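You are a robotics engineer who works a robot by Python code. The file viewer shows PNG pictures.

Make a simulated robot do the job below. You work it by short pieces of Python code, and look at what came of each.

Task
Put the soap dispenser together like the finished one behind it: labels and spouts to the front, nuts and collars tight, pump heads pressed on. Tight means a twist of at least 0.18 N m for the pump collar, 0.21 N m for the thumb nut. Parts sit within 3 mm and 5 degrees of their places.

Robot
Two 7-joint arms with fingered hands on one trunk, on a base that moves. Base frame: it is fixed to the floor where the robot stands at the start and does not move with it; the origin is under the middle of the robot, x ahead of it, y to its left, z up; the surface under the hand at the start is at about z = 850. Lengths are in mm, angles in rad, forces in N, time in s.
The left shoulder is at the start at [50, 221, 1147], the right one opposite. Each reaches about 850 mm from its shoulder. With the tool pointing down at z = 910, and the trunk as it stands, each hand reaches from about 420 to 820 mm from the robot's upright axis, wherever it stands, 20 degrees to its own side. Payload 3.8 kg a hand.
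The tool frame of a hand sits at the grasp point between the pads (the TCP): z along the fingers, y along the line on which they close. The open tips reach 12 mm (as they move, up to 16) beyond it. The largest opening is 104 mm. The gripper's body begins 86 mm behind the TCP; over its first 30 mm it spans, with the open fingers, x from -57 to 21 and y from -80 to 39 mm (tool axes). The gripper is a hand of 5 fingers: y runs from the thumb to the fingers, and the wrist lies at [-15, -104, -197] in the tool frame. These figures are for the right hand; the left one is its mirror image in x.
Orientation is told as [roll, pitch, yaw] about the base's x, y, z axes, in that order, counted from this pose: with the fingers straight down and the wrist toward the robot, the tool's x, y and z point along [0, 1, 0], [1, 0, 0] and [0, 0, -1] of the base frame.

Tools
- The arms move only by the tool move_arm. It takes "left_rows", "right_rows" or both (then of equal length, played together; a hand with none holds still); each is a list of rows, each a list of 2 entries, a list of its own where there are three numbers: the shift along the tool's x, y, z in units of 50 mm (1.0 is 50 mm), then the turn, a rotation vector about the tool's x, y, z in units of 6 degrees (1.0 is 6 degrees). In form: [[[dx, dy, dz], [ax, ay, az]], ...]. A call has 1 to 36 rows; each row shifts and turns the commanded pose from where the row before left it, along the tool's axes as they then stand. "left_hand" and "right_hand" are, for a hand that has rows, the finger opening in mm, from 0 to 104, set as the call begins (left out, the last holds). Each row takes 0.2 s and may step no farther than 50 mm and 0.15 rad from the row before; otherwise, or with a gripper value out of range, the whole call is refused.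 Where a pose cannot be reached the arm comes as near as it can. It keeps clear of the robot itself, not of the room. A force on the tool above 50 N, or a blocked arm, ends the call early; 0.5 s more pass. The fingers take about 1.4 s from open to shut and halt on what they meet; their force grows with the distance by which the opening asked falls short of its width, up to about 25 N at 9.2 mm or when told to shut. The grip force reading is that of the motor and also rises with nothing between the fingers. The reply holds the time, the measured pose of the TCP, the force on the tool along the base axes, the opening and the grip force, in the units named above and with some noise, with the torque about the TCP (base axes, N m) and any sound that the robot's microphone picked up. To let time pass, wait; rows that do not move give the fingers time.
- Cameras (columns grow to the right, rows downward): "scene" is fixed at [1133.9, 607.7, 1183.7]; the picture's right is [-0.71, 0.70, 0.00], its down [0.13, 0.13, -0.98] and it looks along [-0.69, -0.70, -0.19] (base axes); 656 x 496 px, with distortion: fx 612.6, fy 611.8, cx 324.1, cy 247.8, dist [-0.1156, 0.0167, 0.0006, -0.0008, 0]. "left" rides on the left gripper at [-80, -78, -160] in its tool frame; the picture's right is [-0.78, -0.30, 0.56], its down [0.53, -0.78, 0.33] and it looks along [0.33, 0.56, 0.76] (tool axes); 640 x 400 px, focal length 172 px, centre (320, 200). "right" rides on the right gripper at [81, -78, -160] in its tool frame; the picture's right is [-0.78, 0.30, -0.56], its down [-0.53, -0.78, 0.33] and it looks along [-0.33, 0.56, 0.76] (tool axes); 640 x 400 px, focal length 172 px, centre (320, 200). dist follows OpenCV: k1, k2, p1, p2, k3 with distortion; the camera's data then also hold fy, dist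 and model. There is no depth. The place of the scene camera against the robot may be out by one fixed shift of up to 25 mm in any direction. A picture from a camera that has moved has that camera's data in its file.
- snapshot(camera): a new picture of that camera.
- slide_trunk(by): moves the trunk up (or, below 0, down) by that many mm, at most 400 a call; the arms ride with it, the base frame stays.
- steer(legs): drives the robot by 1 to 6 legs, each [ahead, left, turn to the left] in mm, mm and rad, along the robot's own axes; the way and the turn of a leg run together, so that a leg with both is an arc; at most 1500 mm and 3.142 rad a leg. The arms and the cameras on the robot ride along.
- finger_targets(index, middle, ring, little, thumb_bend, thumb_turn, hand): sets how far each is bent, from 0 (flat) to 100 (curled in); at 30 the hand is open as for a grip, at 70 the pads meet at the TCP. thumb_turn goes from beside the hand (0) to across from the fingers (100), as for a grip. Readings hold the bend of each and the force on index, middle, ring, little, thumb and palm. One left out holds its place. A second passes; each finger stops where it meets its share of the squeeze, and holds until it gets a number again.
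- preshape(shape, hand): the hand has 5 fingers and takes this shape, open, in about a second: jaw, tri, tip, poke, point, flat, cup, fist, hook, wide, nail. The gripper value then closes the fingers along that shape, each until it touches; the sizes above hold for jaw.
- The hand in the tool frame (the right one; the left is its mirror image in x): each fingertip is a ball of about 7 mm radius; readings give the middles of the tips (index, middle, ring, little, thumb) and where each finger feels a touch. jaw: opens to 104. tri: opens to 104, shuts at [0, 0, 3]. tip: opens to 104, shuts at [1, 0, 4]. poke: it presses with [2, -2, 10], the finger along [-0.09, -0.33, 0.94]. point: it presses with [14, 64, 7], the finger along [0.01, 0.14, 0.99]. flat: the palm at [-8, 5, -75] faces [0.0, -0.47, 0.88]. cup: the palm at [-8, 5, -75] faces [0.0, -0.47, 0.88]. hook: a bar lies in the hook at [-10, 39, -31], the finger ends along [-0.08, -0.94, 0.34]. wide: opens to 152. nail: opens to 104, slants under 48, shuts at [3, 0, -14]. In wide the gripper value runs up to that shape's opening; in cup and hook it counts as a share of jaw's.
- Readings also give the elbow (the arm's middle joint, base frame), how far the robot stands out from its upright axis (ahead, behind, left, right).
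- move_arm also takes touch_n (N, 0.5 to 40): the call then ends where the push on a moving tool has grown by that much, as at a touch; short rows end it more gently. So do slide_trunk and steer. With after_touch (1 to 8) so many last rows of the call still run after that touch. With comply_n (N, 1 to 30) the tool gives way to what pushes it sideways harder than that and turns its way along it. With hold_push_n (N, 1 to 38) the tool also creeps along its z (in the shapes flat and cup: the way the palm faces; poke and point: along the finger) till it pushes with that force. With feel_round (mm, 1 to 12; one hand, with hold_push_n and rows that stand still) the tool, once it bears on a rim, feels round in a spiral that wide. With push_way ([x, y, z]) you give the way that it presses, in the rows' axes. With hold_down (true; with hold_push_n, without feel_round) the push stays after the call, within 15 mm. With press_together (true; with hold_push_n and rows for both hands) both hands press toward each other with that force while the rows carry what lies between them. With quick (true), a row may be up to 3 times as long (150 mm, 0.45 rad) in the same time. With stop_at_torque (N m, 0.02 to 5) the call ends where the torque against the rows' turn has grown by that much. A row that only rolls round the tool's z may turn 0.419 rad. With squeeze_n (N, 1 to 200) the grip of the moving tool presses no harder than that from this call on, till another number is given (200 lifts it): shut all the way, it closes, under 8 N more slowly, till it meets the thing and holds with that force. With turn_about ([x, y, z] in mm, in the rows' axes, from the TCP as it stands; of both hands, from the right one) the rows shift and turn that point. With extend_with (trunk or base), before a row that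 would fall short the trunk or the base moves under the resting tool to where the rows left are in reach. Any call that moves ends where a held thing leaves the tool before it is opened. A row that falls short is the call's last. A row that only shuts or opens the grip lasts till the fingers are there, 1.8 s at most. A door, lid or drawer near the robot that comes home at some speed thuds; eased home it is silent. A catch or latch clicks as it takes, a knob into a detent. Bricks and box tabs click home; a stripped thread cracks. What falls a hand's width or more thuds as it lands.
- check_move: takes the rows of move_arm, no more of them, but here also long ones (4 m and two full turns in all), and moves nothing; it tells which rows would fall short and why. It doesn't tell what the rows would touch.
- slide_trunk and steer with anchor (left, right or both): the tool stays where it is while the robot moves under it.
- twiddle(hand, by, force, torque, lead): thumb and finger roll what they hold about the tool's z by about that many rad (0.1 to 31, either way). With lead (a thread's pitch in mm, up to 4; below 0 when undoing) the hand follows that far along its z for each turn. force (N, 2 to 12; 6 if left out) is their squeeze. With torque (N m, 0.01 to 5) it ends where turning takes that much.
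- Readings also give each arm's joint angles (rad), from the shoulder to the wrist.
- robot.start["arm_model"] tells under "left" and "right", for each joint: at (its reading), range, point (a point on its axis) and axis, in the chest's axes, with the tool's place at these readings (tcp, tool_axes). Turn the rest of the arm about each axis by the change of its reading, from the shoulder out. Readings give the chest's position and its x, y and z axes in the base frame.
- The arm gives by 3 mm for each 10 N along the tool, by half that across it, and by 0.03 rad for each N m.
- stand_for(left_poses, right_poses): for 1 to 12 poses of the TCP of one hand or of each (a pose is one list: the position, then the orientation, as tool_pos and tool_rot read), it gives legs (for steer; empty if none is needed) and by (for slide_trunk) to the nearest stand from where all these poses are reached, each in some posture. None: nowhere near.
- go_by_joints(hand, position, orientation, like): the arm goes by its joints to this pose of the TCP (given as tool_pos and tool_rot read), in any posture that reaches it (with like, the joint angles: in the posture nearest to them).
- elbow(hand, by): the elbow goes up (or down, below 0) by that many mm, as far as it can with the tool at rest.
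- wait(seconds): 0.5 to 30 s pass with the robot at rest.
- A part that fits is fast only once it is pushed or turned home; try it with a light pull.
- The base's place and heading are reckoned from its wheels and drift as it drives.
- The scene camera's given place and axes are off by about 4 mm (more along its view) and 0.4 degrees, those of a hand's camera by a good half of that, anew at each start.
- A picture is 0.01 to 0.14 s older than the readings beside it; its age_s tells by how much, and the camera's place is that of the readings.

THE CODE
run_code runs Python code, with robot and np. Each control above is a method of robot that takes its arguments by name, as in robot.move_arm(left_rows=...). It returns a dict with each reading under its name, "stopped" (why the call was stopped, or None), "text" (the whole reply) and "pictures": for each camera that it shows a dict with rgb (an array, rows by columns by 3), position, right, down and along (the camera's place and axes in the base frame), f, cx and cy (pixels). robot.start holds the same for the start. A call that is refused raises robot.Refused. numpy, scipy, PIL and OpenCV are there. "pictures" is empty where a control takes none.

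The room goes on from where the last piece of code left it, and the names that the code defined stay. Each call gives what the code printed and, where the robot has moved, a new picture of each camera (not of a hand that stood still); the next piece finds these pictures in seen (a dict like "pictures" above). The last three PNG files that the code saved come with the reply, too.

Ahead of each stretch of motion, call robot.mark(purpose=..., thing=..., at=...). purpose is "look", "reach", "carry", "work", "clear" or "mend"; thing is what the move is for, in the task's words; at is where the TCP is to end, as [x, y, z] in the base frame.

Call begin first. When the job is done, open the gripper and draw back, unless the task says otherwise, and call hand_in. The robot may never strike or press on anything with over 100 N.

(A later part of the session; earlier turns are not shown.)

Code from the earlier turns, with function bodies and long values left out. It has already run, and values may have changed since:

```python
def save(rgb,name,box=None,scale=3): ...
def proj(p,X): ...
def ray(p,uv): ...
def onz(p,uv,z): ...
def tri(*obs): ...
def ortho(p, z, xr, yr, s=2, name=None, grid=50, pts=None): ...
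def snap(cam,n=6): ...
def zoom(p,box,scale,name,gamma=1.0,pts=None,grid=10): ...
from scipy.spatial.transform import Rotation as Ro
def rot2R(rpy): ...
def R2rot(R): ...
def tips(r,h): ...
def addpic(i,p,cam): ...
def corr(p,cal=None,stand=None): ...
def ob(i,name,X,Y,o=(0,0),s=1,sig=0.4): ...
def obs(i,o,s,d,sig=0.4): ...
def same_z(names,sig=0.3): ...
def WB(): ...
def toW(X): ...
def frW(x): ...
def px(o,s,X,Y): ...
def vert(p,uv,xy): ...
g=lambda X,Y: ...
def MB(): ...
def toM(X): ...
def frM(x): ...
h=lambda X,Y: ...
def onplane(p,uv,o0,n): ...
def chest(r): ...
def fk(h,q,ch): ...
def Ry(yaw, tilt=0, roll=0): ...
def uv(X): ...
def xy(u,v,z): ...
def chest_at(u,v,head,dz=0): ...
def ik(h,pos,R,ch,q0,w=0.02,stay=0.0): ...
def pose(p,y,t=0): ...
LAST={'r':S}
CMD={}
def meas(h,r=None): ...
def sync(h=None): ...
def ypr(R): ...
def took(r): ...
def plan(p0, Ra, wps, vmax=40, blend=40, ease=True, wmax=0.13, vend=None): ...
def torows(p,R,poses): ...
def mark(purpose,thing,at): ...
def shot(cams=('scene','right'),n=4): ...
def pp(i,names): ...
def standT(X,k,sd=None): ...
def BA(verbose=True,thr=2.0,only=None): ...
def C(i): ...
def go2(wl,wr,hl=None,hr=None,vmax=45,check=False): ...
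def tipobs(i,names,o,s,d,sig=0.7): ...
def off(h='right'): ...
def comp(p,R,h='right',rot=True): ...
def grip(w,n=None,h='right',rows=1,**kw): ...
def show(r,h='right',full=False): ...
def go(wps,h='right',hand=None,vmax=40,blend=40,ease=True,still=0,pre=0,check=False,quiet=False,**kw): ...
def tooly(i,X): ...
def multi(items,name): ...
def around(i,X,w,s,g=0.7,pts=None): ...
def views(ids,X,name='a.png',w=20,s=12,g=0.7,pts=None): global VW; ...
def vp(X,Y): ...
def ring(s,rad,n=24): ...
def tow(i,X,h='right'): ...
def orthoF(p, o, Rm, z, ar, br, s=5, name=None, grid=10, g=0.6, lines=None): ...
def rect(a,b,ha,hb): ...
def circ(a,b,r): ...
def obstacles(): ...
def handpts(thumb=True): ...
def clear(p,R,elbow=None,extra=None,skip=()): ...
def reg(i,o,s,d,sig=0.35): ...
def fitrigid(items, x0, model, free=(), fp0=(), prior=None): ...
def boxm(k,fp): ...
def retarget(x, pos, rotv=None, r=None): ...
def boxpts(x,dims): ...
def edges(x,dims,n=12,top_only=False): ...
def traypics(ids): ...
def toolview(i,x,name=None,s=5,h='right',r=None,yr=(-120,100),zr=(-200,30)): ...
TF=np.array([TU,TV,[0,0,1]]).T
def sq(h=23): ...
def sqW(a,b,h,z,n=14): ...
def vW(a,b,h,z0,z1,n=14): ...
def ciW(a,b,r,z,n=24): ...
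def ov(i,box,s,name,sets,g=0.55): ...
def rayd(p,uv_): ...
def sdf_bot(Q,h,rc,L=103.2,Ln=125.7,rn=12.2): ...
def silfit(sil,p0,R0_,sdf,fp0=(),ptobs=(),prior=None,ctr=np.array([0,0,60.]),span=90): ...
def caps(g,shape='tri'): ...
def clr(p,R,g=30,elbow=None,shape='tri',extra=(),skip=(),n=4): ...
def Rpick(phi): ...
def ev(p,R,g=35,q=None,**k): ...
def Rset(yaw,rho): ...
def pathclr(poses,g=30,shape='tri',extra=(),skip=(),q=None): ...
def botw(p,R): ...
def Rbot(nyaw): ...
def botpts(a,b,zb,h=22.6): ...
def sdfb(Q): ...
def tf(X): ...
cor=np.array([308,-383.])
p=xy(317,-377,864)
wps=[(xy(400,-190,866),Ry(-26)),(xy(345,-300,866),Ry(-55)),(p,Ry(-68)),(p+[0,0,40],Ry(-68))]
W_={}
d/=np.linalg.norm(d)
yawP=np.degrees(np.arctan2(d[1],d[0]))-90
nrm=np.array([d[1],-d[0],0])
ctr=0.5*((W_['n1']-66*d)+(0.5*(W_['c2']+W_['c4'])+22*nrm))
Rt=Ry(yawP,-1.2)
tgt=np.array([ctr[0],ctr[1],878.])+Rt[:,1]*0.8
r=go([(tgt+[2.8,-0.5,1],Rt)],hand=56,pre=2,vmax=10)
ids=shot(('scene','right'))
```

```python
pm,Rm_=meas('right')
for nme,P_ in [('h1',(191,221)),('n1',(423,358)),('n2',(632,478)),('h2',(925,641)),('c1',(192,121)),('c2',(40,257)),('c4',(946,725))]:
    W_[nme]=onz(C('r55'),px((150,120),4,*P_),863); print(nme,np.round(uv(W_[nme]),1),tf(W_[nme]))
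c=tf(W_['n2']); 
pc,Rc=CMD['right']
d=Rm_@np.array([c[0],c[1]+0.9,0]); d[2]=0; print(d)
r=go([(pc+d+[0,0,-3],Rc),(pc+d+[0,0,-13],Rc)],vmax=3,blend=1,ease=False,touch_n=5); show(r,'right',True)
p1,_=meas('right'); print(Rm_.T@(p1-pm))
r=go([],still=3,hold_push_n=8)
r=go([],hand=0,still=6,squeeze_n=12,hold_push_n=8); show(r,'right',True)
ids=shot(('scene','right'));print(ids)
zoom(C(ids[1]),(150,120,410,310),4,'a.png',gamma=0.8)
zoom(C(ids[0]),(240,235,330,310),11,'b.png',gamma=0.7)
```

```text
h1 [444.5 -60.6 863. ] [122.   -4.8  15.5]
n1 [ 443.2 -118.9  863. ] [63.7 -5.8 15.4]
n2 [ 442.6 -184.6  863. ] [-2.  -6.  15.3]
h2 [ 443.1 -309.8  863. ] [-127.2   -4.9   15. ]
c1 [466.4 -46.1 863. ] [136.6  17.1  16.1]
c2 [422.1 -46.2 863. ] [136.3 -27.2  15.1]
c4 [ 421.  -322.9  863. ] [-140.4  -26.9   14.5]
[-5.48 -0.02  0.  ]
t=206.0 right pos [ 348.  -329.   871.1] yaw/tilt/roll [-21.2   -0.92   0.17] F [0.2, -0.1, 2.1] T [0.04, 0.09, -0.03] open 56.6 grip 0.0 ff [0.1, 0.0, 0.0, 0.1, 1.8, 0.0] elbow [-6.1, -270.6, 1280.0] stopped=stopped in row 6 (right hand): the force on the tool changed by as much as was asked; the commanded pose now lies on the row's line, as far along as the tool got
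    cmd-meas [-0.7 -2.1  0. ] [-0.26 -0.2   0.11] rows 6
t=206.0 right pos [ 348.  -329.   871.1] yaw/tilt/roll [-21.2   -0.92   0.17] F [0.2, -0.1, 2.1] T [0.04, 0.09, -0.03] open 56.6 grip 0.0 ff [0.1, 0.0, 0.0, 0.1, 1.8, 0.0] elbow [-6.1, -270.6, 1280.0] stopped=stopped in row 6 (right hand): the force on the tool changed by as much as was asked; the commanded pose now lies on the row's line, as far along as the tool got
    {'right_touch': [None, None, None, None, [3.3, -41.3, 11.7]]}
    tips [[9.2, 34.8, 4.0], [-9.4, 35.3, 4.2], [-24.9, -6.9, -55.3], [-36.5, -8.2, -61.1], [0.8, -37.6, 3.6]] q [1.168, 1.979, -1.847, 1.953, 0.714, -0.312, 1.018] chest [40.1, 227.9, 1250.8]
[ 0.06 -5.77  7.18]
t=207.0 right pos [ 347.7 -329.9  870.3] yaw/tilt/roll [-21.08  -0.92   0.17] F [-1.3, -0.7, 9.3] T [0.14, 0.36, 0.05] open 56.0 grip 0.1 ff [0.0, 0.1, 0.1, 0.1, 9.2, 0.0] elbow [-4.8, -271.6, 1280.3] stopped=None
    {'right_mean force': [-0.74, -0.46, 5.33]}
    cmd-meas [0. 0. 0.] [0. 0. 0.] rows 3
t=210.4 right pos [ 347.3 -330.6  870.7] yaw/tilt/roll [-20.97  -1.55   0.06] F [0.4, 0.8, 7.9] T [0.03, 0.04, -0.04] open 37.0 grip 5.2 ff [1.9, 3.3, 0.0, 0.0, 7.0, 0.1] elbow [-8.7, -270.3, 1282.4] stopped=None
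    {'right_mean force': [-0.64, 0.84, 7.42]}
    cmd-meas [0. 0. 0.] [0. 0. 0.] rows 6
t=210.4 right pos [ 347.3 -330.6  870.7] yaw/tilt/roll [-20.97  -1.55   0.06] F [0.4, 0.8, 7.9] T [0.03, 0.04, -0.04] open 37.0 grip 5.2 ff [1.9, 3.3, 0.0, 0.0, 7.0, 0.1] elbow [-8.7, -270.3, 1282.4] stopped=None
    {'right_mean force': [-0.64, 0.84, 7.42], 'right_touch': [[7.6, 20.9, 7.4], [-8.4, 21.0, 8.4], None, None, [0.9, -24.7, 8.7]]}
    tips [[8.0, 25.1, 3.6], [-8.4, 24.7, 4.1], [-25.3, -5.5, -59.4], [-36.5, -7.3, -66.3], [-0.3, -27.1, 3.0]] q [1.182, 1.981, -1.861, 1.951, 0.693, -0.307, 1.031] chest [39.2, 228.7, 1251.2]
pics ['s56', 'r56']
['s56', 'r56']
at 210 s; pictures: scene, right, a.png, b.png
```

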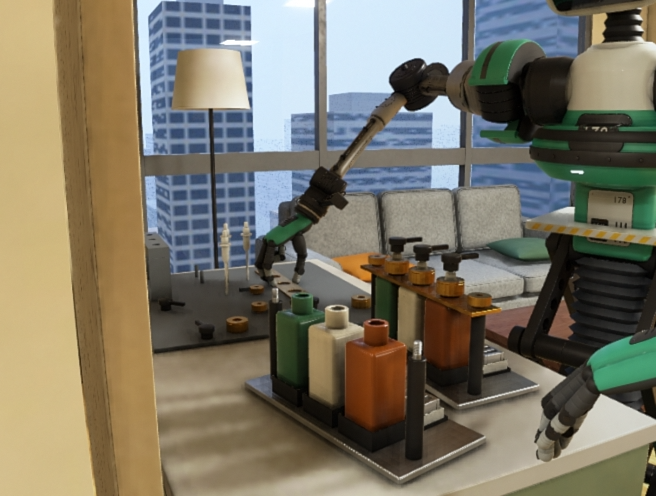

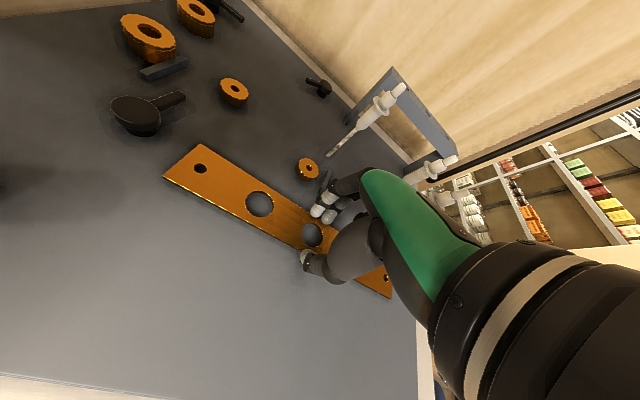

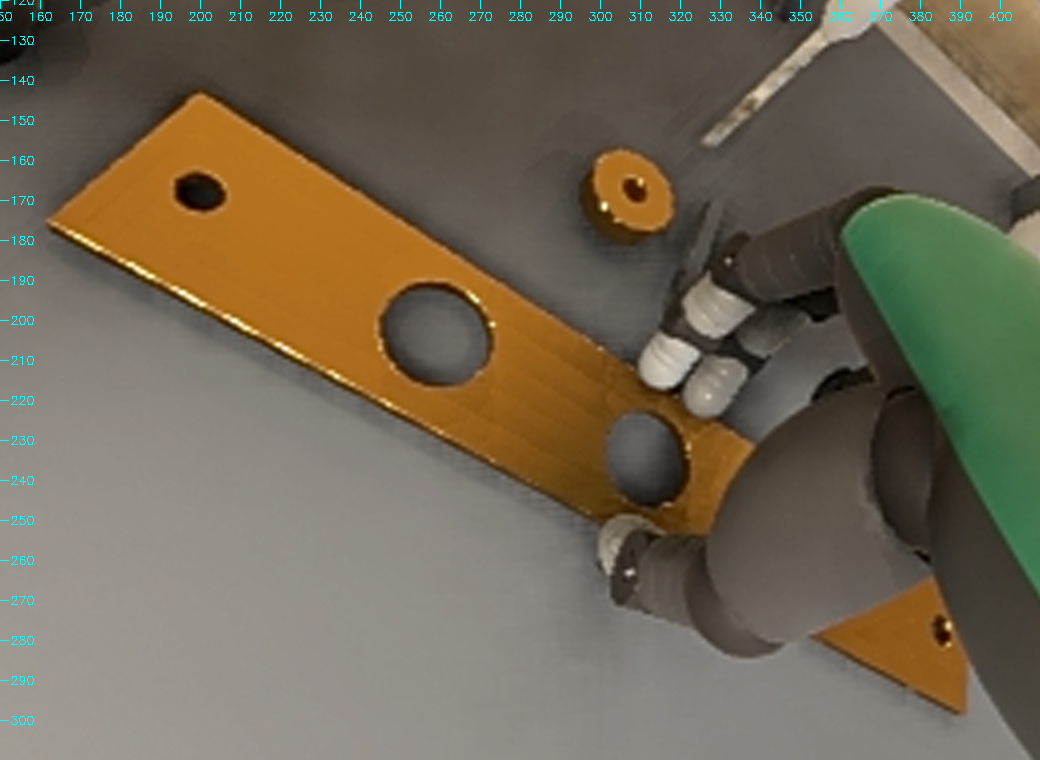

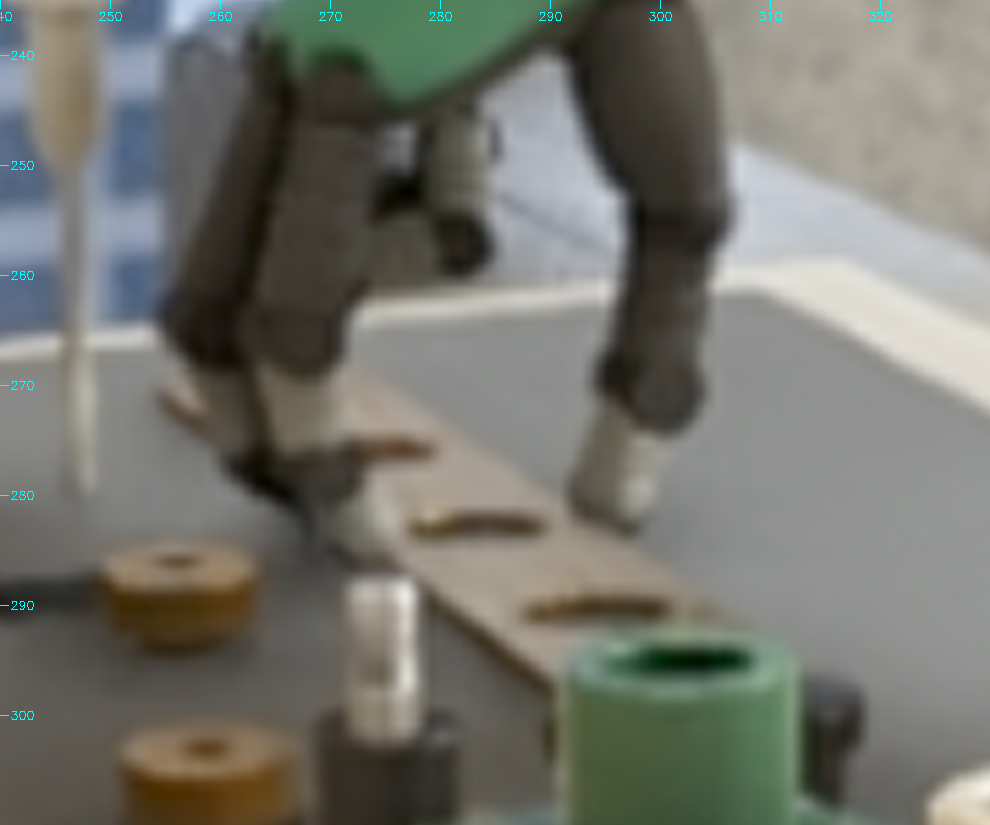

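```python
pm,Rm_=meas('right')
for nme,P_ in [('h1',(200,191)),('n1',(436,334)),('n2',(648,458)),('h2',(942,630))]:
    X=onz(C('r56'),px((150,120),4,*P_),863); print(nme,np.round(uv(X),1),tf(X))
pc,Rc=CMD['right']
def Rz(a): return Ro.from_euler('z',a,degrees=True).as_matrix()
pe=np.array(xy(308+9+16,-383+6+15,pc[2])); Re=Rz(-47)@Rc
mark('mend','top plate',xy(317,-377,865))
wps=[(pc+(pe-pc)*0.3+TF@np.array([-8,6,0]),Rz(-12)@Rc),(pe,Re)]
poses=go(wps,check=True,vmax=18); print(len(poses))
r=go(wps,vmax=18,hold_push_n=4); show(r,'right',True)
ids=shot(('scene','right'));print(ids)
zoom(C(ids[1]),(150,120,430,330),4,'a.png',gamma=0.8)
orthoF(C(ids[1]),np.zeros(3),TF,858.7,(240,440),(-440,-240),5,'b.png',grid=10,g=0.8)
```

```text
h1 [443.7 -58.8 863. ] [125.6   1.    7.9]
n1 [ 442.6 -117.2  863. ] [67.1 -0.2  7.8]
n2 [ 442.5 -183.1  863. ] [ 1.2 -0.3  7.7]
h2 [ 442.4 -308.4  863. ] [-124.1   -0.5    7.6]
14 every row is in reach
14
t=213.8 right pos [ 182.4 -456.5  873. ] yaw/tilt/roll [-67.95  -1.32  -0.06] F [1.9, 0.8, 3.1] T [0.11, -0.01, 0.0] open 32.1 grip 12.2 ff [2.6, 5.2, 0.1, 0.0, 11.5, 0.1] elbow [-92.5, -228.6, 1271.8] stopped=None
    cmd-meas [0. 0. 0.] [0. 0. 0.] rows 14
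t=213.8 right pos [ 182.4 -456.5  873. ] yaw/tilt/roll [-67.95  -1.32  -0.06] F [1.9, 0.8, 3.1] T [0.11, -0.01, 0.0] open 32.1 grip 12.2 ff [2.6, 5.2, 0.1, 0.0, 11.5, 0.1] elbow [-92.5, -228.6, 1271.8] stopped=None
    {'right_touch': [[13.4, 19.0, 10.8], [-8.5, 21.9, 11.2], None, None, [-2.8, -21.8, 10.4]]}
    tips [[8.6, 19.4, 2.8], [-7.9, 23.9, 4.3], [-24.9, -5.2, -65.3], [-36.9, -6.0, -69.7], [1.0, -20.6, 1.7]] q [1.401, 2.293, -2.066, 1.883, 0.602, -0.576, 1.459] chest [39.8, 228.5, 1252.0]
pics ['s57', 'r57']
['s57', 'r57']
at 214 s; pictures: scene, right, a.png, b.png
```

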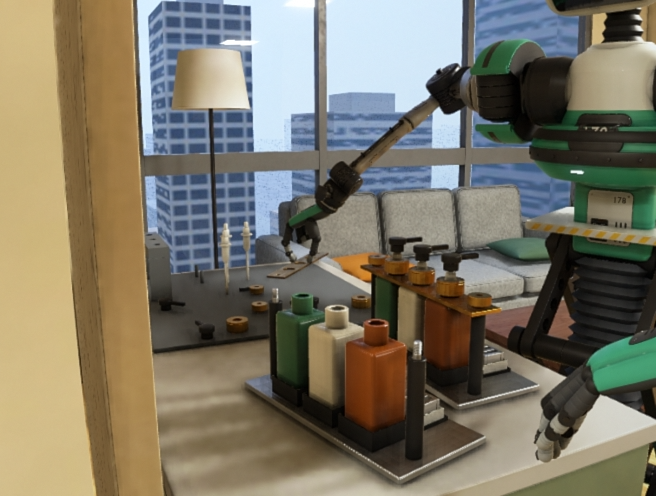

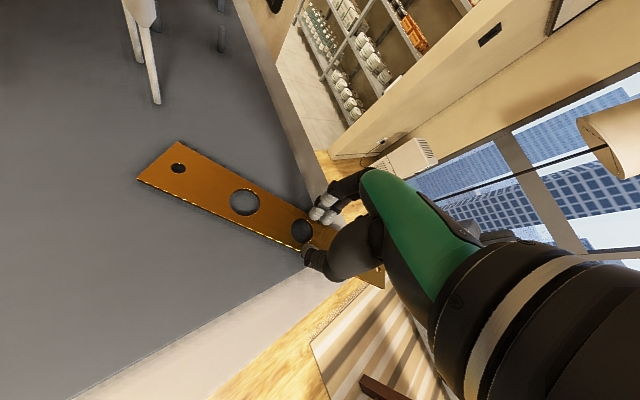

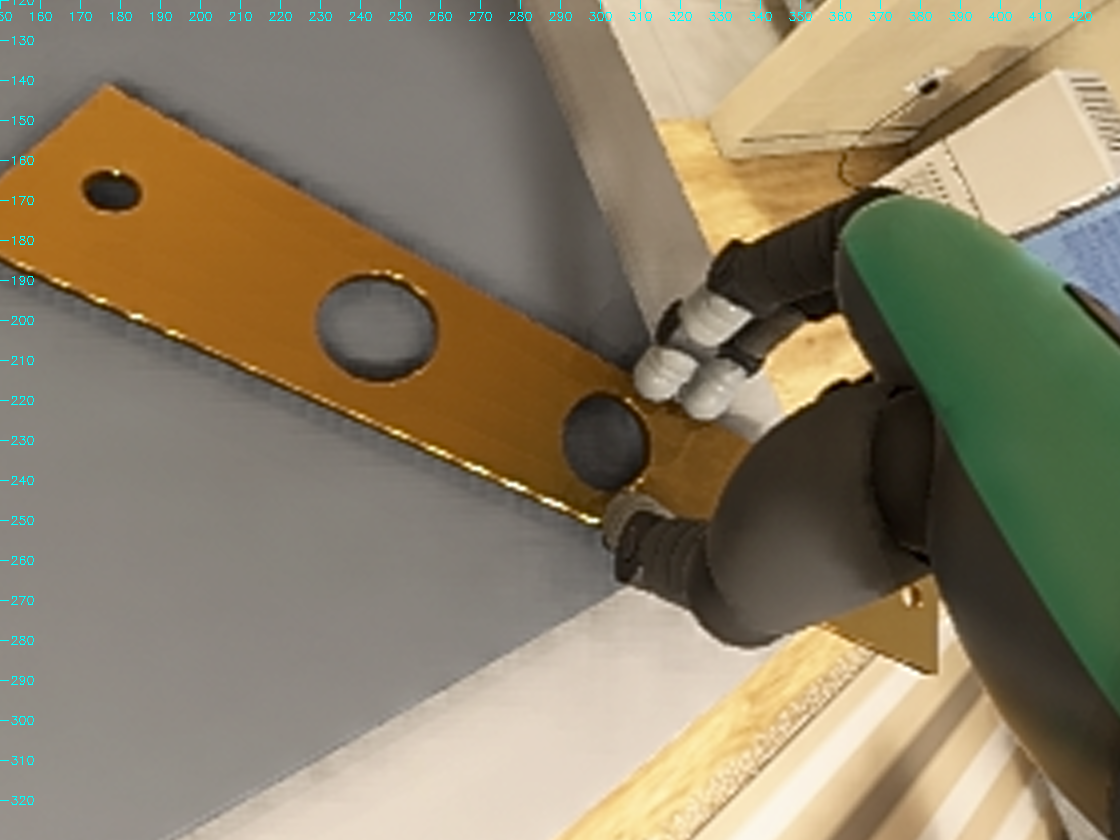

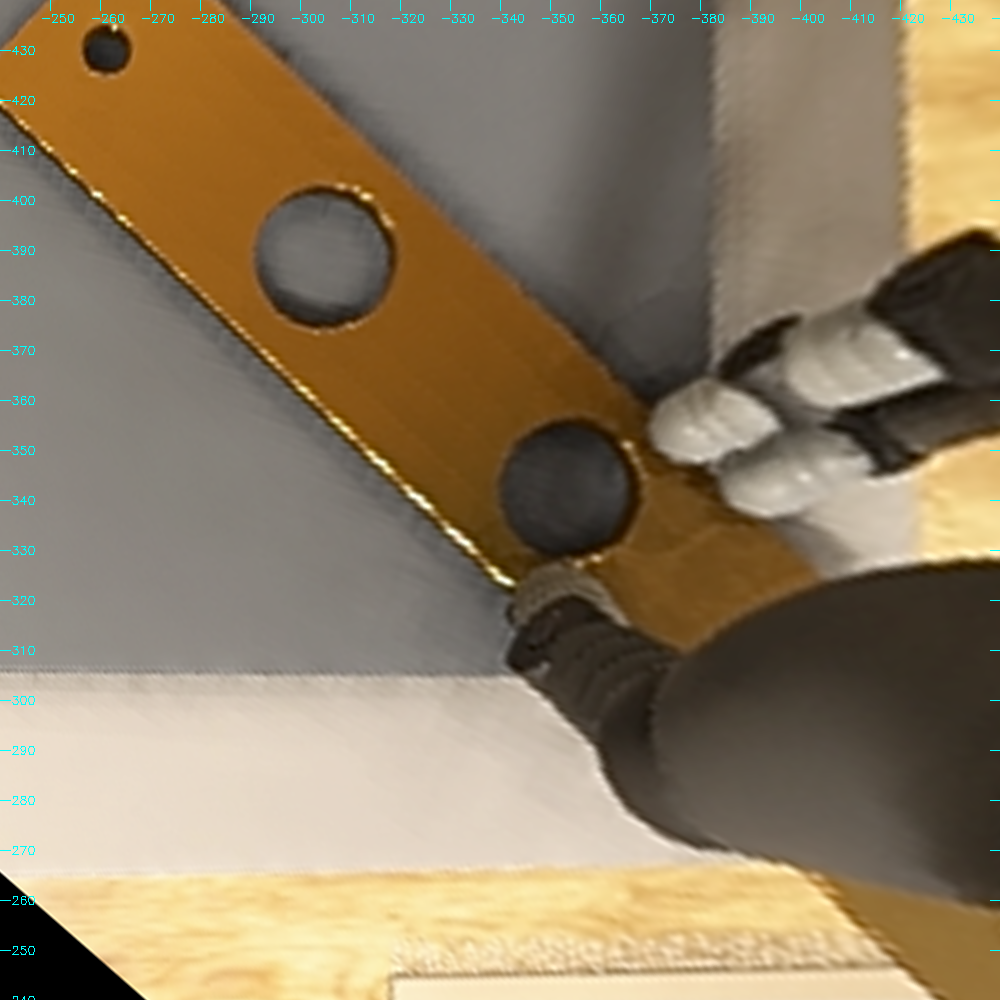

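```python
pm,Rm_=meas('right')
for nme,P_ in [('h1',(112,190)),('n1',(378,328)),('n2',(606,441)),('h2',(911,596)),('c1',(107,83)),('c4',(937,673))]:
    W_[nme]=onz(C('r57'),px((150,120),4,*P_),863); print(nme,np.round(uv(W_[nme]),1),tf(W_[nme]))
for P_ in[(530,0),(600,210),(645,335),(170,836),(400,712),(620,595)]: print(np.round(uv(onz(C('r57'),px((150,120),4,*P_),858.5)),1))
d=W_['h1']-W_['h2']; print(np.degrees(np.arctan2(d[1],d[0]))-90)
```

```text
h1 [ 427.9 -261.   863. ] [137.1  -9.    9.7]
n1 [ 386.8 -302.9  863. ] [78.4 -6.4  9.8]
n2 [ 342.  -350.7  863. ] [13.  -2.   9.9]
h2 [ 255.4 -441.1  863. ] [-112.     5.    10.2]
c1 [ 453.9 -265.3  863. ] [153.1  11.9  10.1]
c4 [ 230.8 -437.6  863. ] [-127.5  -14.4    9.8]
[ 493.3 -388.6  858.5]
[ 412.1 -382.5  858.5]
[ 368.4 -380.4  858.5]
[ 306.5 -244.1  858.5]
[ 305.4 -283.5  858.5]
[ 303.5 -340.6  858.5]
-64.72855209252808
at 214 s; pictures: none, as the robot has not moved
```

```python
pc,Rc=CMD['right']
ctr=0.5*(W_['n2']+0.5*(W_['h1']+W_['h2']))
Rt=Ry(-64.8,-0.8)
tgt=np.array([ctr[0],ctr[1],872.0])+Rt[:,1]*0.9+Rt[:,0]*1.0
r=go([(tgt+[0,0,1],Rt)],hand=52,pre=2,vmax=6)
e=Rt.T@(meas('right')[0]-tgt); print(e)
pc,Rc=CMD['right']
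r=go([(pc-Rt@np.array([e[0],e[1],0])+[0,0,-1],Rc)],still=2,hold_push_n=3)
r=go([],hand=36,still=3,squeeze_n=8,hold_push_n=3); show(r,'right',True)
ids=shot(('scene','right'));print(ids)
zoom(C(ids[1]),(150,120,430,330),4,'a.png',gamma=0.8)
```

```text
t=216.5 right pos [ 194.8 -450.6  871.4] yaw/tilt/roll [-64.92  -0.74   0.  ] F [0.3, -0.4, -0.5] T [0.02, 0.01, 0.04] open 52.5 grip 0.1 ff [0.1, 0.0, 0.0, 0.1, 0.0, 0.1] elbow [-86.5, -235.2, 1273.6] stopped=None
    cmd-meas [0.1 0.2 1.6] [-0.05 -0.02  0.12] rows 7
[-0.12  0.11  0.61]
t=217.4 right pos [ 194.2 -450.   869.1] yaw/tilt/roll [-64.86  -0.69   0.06] F [-0.5, 1.2, 4.2] T [0.12, 0.03, 0.01] open 52.8 grip 0.1 ff [0.0, 0.0, 0.0, 0.1, 3.2, 0.0] elbow [-84.4, -234.5, 1276.1] stopped=None
    {'right_mean force': [-0.38, -0.13, 2.25]}
    cmd-meas [0. 0. 0.] [0. 0. 0.] rows 3
t=219.1 right pos [ 194.5 -450.3  869.4] yaw/tilt/roll [-64.86  -0.92  -0.06] F [-0.4, -0.1, 3.4] T [0.02, 0.07, 0.01] open 37.4 grip 5.0 ff [2.2, 2.0, 0.1, 0.0, 3.6, 0.0] elbow [-87.5, -235.2, 1272.3] stopped=None
    {'right_mean force': [0.08, -0.54, 3.35]}
    cmd-meas [0. 0. 0.] [0. 0. 0.] rows 3
t=219.1 right pos [ 194.5 -450.3  869.4] yaw/tilt/roll [-64.86  -0.92  -0.06] F [-0.4, -0.1, 3.4] T [0.02, 0.07, 0.01] open 37.4 grip 5.0 ff [2.2, 2.0, 0.1, 0.0, 3.6, 0.0] elbow [-87.5, -235.2, 1272.3] stopped=None
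    {'right_mean force': [0.08, -0.54, 3.35], 'right_touch': [[8.4, 21.4, 7.8], [-9.4, 20.7, 8.2], None, None, [-0.9, -23.7, 7.0]]}
    tips [[8.9, 24.4, 4.2], [-9.7, 24.1, 3.9], [-24.3, -5.5, -61.1], [-37.3, -7.1, -66.5], [-0.6, -26.5, 2.8]] q [1.389, 2.267, -2.063, 1.881, 0.607, -0.552, 1.436] chest [39.9, 228.6, 1250.7]
pics ['s58', 'r58']
['s58', 'r58']
at 219 s; pictures: scene, right, a.png
```

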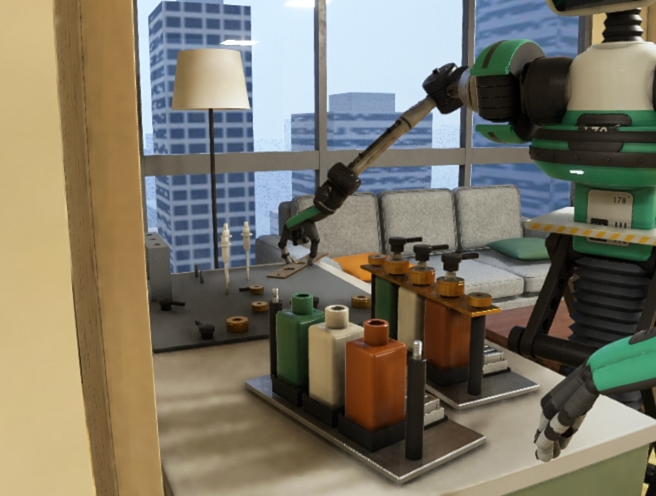

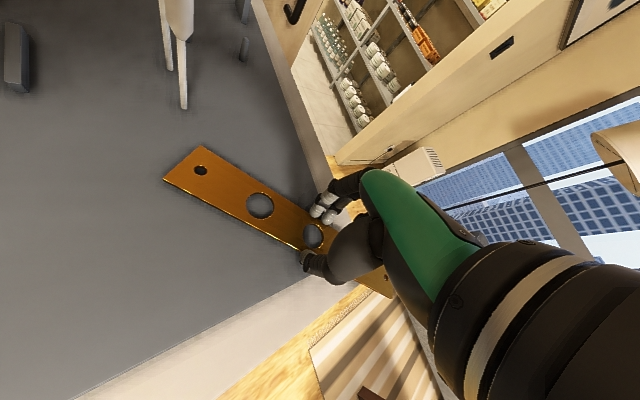

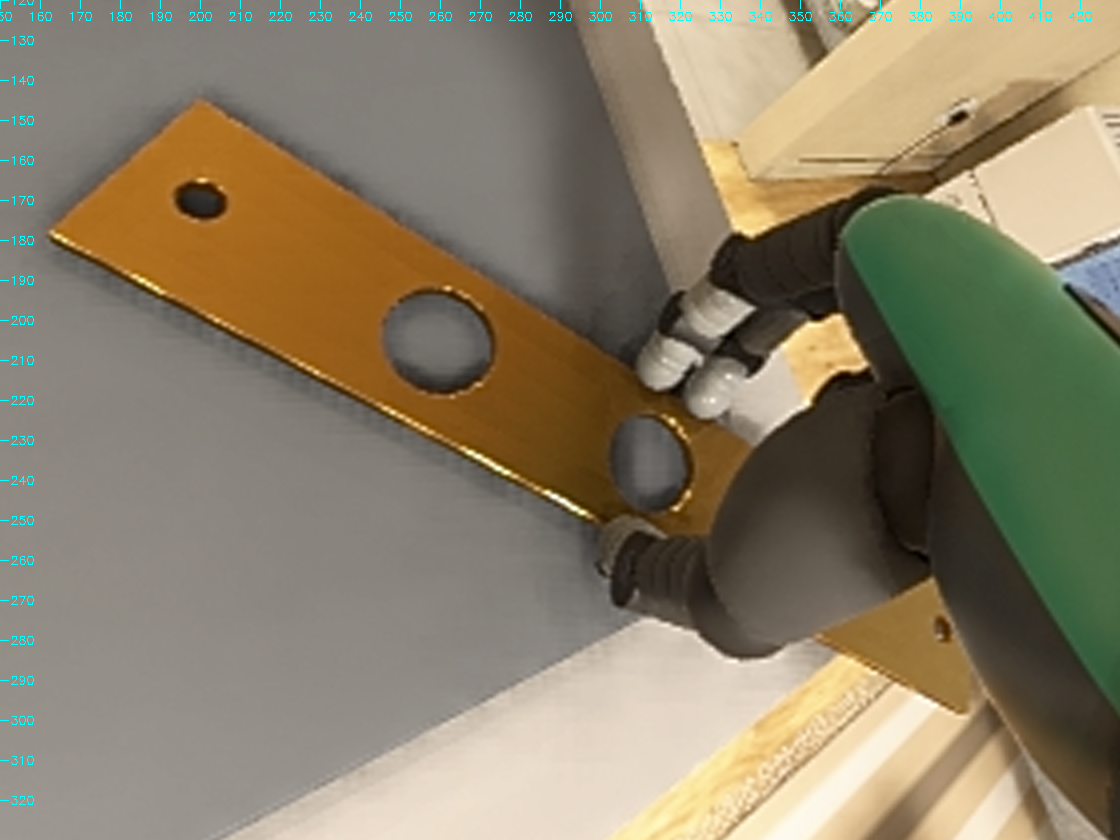

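```python
pm,Rm_=meas('right')
X=onz(C('r58'),px((150,120),4,651,462),863); print(uv(X),tf(X)); c=tf(X)
pc,Rc=CMD['right']
Re=Rz(-8.7)@Rc
pe=np.array(xy(313.5,-375,pc[2]))-Re[:,0]*(c[0]+1.0)-Re[:,1]*c[1]; pe[2]=pc[2]
r=go([(pe,Re)],vmax=6,hold_push_n=3.5); show(r,'right',True)
print(uv(meas('right')[0]),uv(pe))
ids=shot(('scene','right'));print(ids)
zoom(C(ids[1]),(150,120,430,330),4,'a.png',gamma=0.8)
orthoF(C(ids[1]),np.zeros(3),TF,858.7,(240,440),(-440,-240),5,'b.png',grid=10,g=0.8)
```

```text
[ 341.77 -351.95  863.  ] [-1.6 -0.   6.4]
t=221.4 right pos [ 159.9 -463.7  872.2] yaw/tilt/roll [-73.34  -1.03  -0.17] F [0.9, -0.7, 4.8] T [-0.05, -0.05, 0.03] open 34.7 grip 1.1 ff [0.2, 3.9, 0.0, 0.1, 1.3, 0.0] elbow [-97.4, -223.0, 1272.8] stopped=None
    cmd-meas [0. 0. 0.] [0. 0. 0.] rows 9
t=221.4 right pos [ 159.9 -463.7  872.2] yaw/tilt/roll [-73.34  -1.03  -0.17] F [0.9, -0.7, 4.8] T [-0.05, -0.05, 0.03] open 34.7 grip 1.1 ff [0.2, 3.9, 0.0, 0.1, 1.3, 0.0] elbow [-97.4, -223.0, 1272.8] stopped=None
    {'right_touch': [None, [-9.0, 21.8, 10.2], None, None, [1.9, -22.4, 8.9]]}
    tips [[9.2, 20.6, 3.9], [-7.8, 23.9, 4.4], [-24.9, -6.9, -58.3], [-35.9, -8.2, -65.2], [1.4, -26.0, 3.1]] q [1.403, 2.325, -2.075, 1.881, 0.606, -0.607, 1.506] chest [40.0, 228.6, 1250.7]
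[ 315.29 -375.67  872.2 ] [ 313.91 -374.55  869.4 ]
pics ['s59', 'r59']
['s59', 'r59']
at 221 s; pictures: scene, right, a.png, b.png
```

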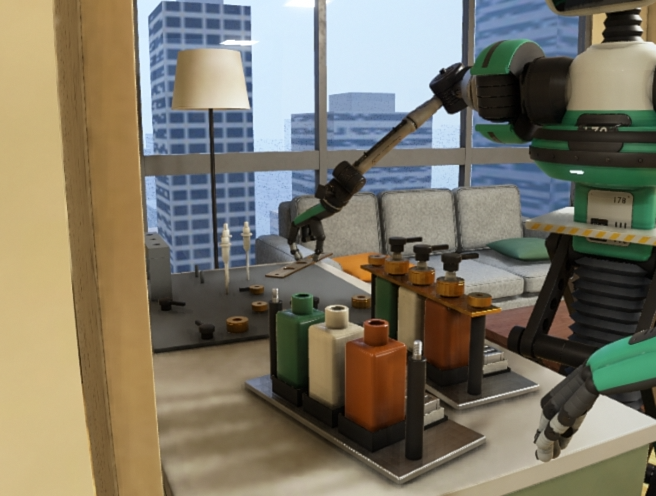

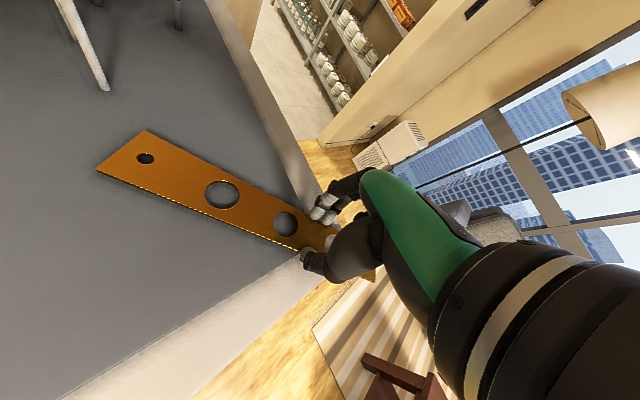

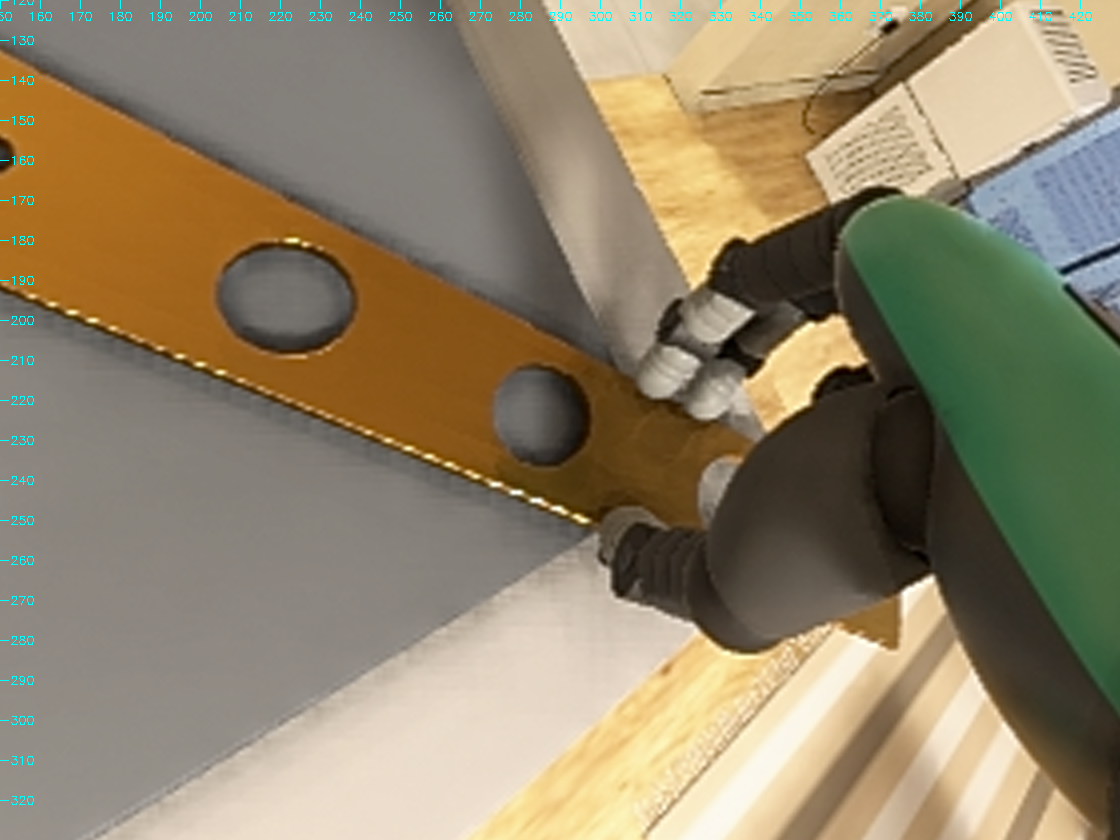

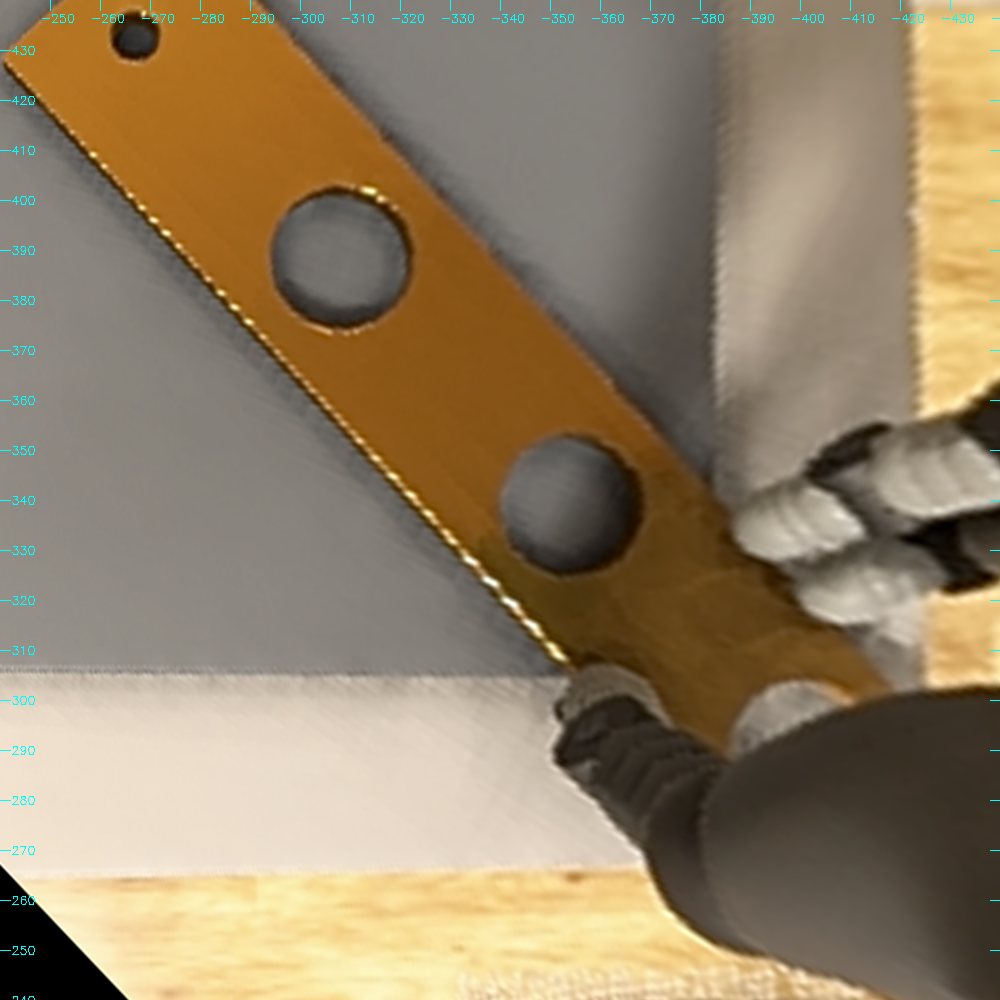

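```python
pm,Rm_=meas('right')
for nme,P_ in [('n1',(286,297)),('n2',(541,415)),('c4',(898,648))]:
    W_[nme]=onz(C('r59'),px((150,120),4,*P_),863); print(nme,np.round(uv(W_[nme]),1),tf(W_[nme]))
d=W_['n1']-W_['n2']; y1=np.degrees(np.arctan2(d[1],d[0]))-90
d2=W_['n1']-W_['c4']; y2=np.degrees(np.arctan2(d2[1],d2[0]))-90+np.degrees(np.arctan2(22,206.5)); print(y1,y2)
yP=0.5*(y1+y2); Rt=Ry(yP,-0.3); ctr=W_['n2'].copy()
tgt=ctr-Rt[:,0]*36.5+Rt[:,1]*0.8; tgt[2]=864.6; print(uv(tgt))
for nme,t in(('i',(8.7,27,3.8)),('m',(-8.7,27,3.8)),('t',(0,-28,3))): print(nme,uv(tgt+Rt@np.array(t)).round(1))
assert -71<yP<-66
r=go([(tgt+[0,0,7.5],Rt),(tgt,Rt)],hand=52,pre=2,vmax=4,blend=1,touch_n=4); print(Rt.T@(meas('right')[0]-tgt))
if r['stopped'] is None:
    r=grip(0,18,rows=4)
ids=shot(('scene','right'));print(ids)
zoom(C(ids[1]),(130,120,410,330),4,'a.png',gamma=0.8)
zoom(C(ids[0]),(255,225,345,295),11,'b.png',gamma=0.7)
```

```text
n1 [ 386.9 -306.3  863. ] [ 99.1 -11.4   8.7]
n2 [ 338.6 -351.1  863. ] [33.5 -5.3  9. ]
c4 [ 221.9 -430.7  863. ] [-107.5  -13.6    9.3]
-68.08042855826997 -67.87297388068623
[ 312.49 -376.6   864.6 ]
i [ 337.3 -390.4  860.9]
m [ 324.6 -402.3  860.9]
t [ 293.4 -356.1  861.5]
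t=224.2 right pos [ 155.1 -463.1  863.6] yaw/tilt/roll [-68.41  -0.11  -0.23] F [0.4, -0.6, 0.2] T [0.02, 0.02, 0.02] open 50.7 grip 0.0 ff [0.0, 0.0, 0.1, 0.1, 0.0, 0.1] elbow [-97.4, -221.7, 1277.5] stopped=None
    cmd-meas [ 1.9 -0.5  1. ] [-0.09 -0.28  0.44] rows 7
[-1.55 -1.13  0.99]
t=225.8 right pos [ 155.3 -463.5  863.7] yaw/tilt/roll [-68.41  -0.11  -0.23] F [0.8, -1.3, 0.0] T [-0.01, -0.04, -0.01] open 38.4 grip 17.9 ff [7.7, 8.5, 0.0, 0.0, 15.4, 0.1] elbow [-97.4, -221.7, 1277.5] stopped=None
    {'right_mean force': [0.26, -0.33, -0.03], 'right_touch': [[9.2, 22.2, 4.2], [-8.5, 22.2, 4.2], None, None, [0.3, -21.5, 2.6]]}
    tips [[9.1, 27.2, 3.4], [-7.8, 26.8, 3.6], [-24.5, -6.5, -63.0], [-35.5, -7.2, -69.1], [0.0, -27.7, 3.3]] q [1.374, 2.309, -2.096, 1.847, 0.621, -0.506, 1.445] chest [40.1, 228.0, 1250.7]
pics ['s60', 'r60']
['s60', 'r60']
at 226 s; pictures: scene, right, a.png, b.png
```

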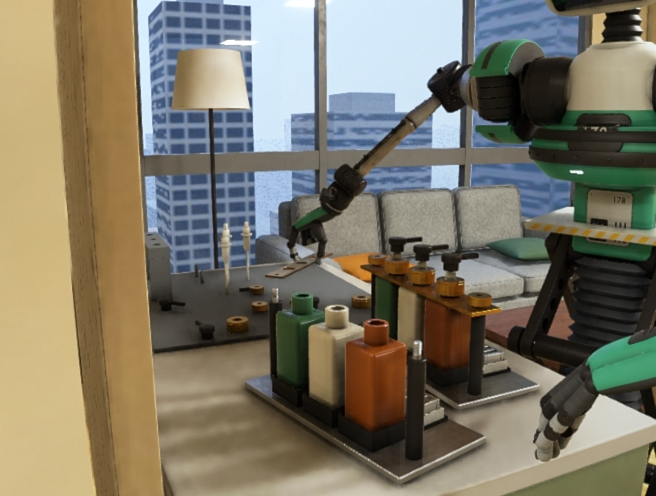

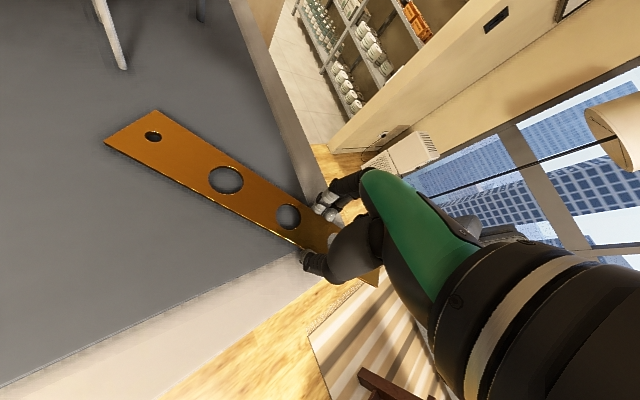

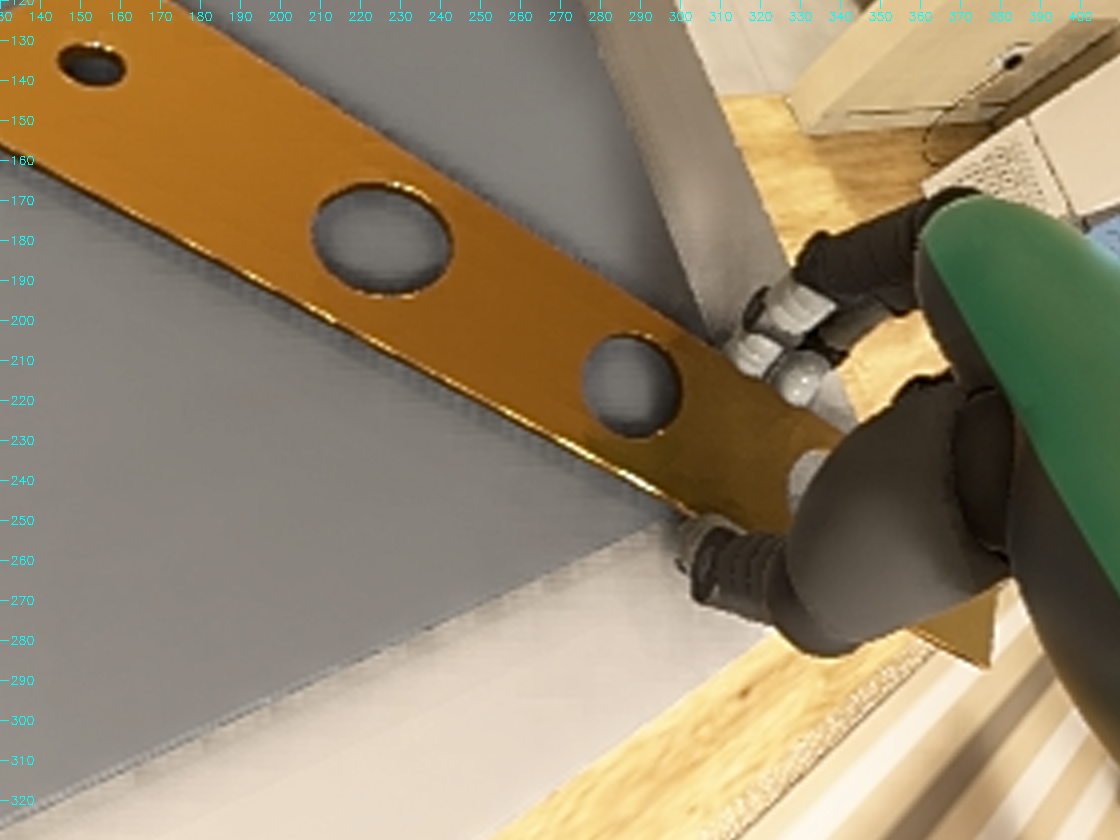

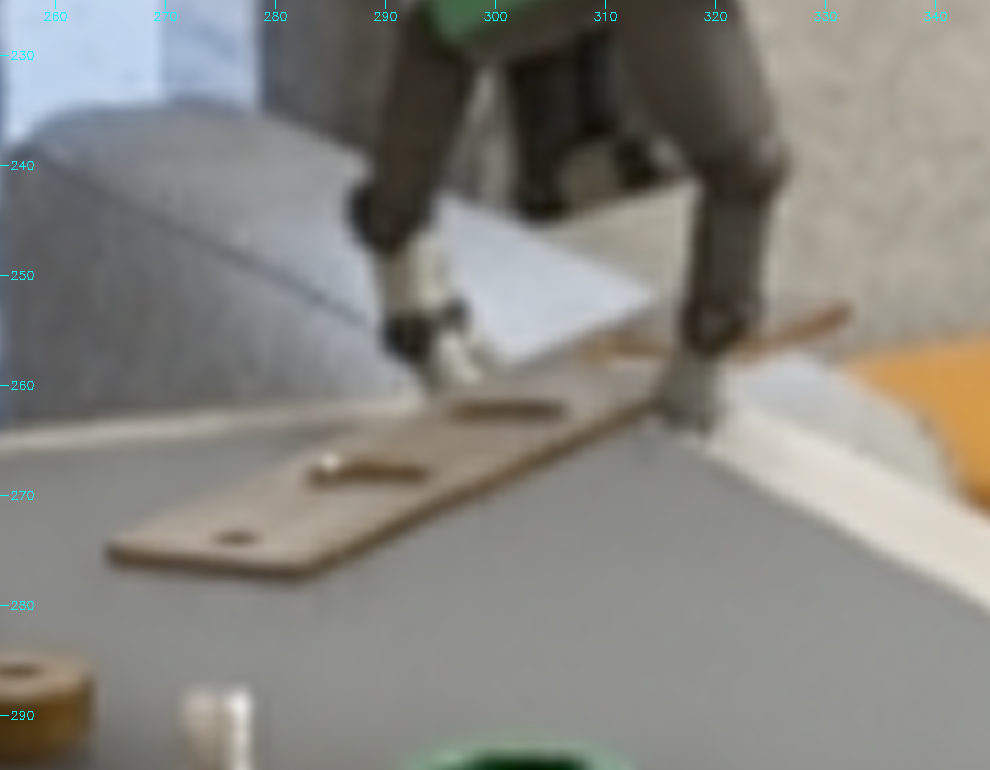

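```python
pm,Rm_=meas('right')
X=onz(C('r60'),px((130,120),4,632,385),863); c=tf(X); print(uv(X),c)
pc,Rc=CMD['right']; off_=pc-pm
Re=Rz(-4.9)@Rc; Rme=Rz(-4.9)@Rm_
pe=np.array(xy(314.0,-374.6,0))-Rme[:,0]*c[0]-Rme[:,1]*c[1]; pe[2]=pm[2]+0.3
r=go([(pe+off_,Re)],vmax=7); show(r,'right',True)
pm,Rm_=meas('right'); print('centre',uv(pm+Rm_@c))
ids=shot(('scene','right'));print(ids)
zoom(C(ids[1]),(130,120,410,330),4,'a.png',gamma=0.8)
orthoF(C(ids[1]),np.zeros(3),TF,858.7,(240,440),(-440,-240),5,'b.png',grid=10,g=0.8)
zoom(C(ids[0]),(255,225,345,295),11,'c.png',gamma=0.7)
```

```text
[ 339.15 -352.48  863.  ] [37.5  0.9  0.6]
t=227.5 right pos [ 123.9 -471.7  863.3] yaw/tilt/roll [-73.05  -0.06   0.  ] F [0.7, 0.8, 0.6] T [-0.04, 0.0, -0.06] open 37.8 grip 17.7 ff [7.9, 8.6, 0.1, 0.0, 16.6, 0.0] elbow [-107.3, -217.2, 1281.4] stopped=None
    cmd-meas [ 0.6 -0.4  1.6] [-0.23 -0.07  0.18] rows 7
t=227.5 right pos [ 123.9 -471.7  863.3] yaw/tilt/roll [-73.05  -0.06   0.  ] F [0.7, 0.8, 0.6] T [-0.04, 0.0, -0.06] open 37.8 grip 17.7 ff [7.9, 8.6, 0.1, 0.0, 16.6, 0.0] elbow [-107.3, -217.2, 1281.4] stopped=None
    {'right_touch': [[8.9, 22.2, 4.3], [-8.0, 22.7, 4.7], None, None, [1.5, -21.2, 2.6]]}
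    tips [[9.1, 27.2, 3.4], [-7.8, 26.8, 3.6], [-25.0, -4.7, -64.6], [-37.3, -5.2, -70.9], [2.1, -25.7, 3.2]] q [1.367, 2.358, -2.112, 1.826, 0.637, -0.489, 1.463] chest [40.0, 227.9, 1250.7]
centre [ 314.67 -373.69  862.7 ]
pics ['s61', 'r61']
['s61', 'r61']
at 228 s; pictures: scene, right, a.png, b.png, c.png
```

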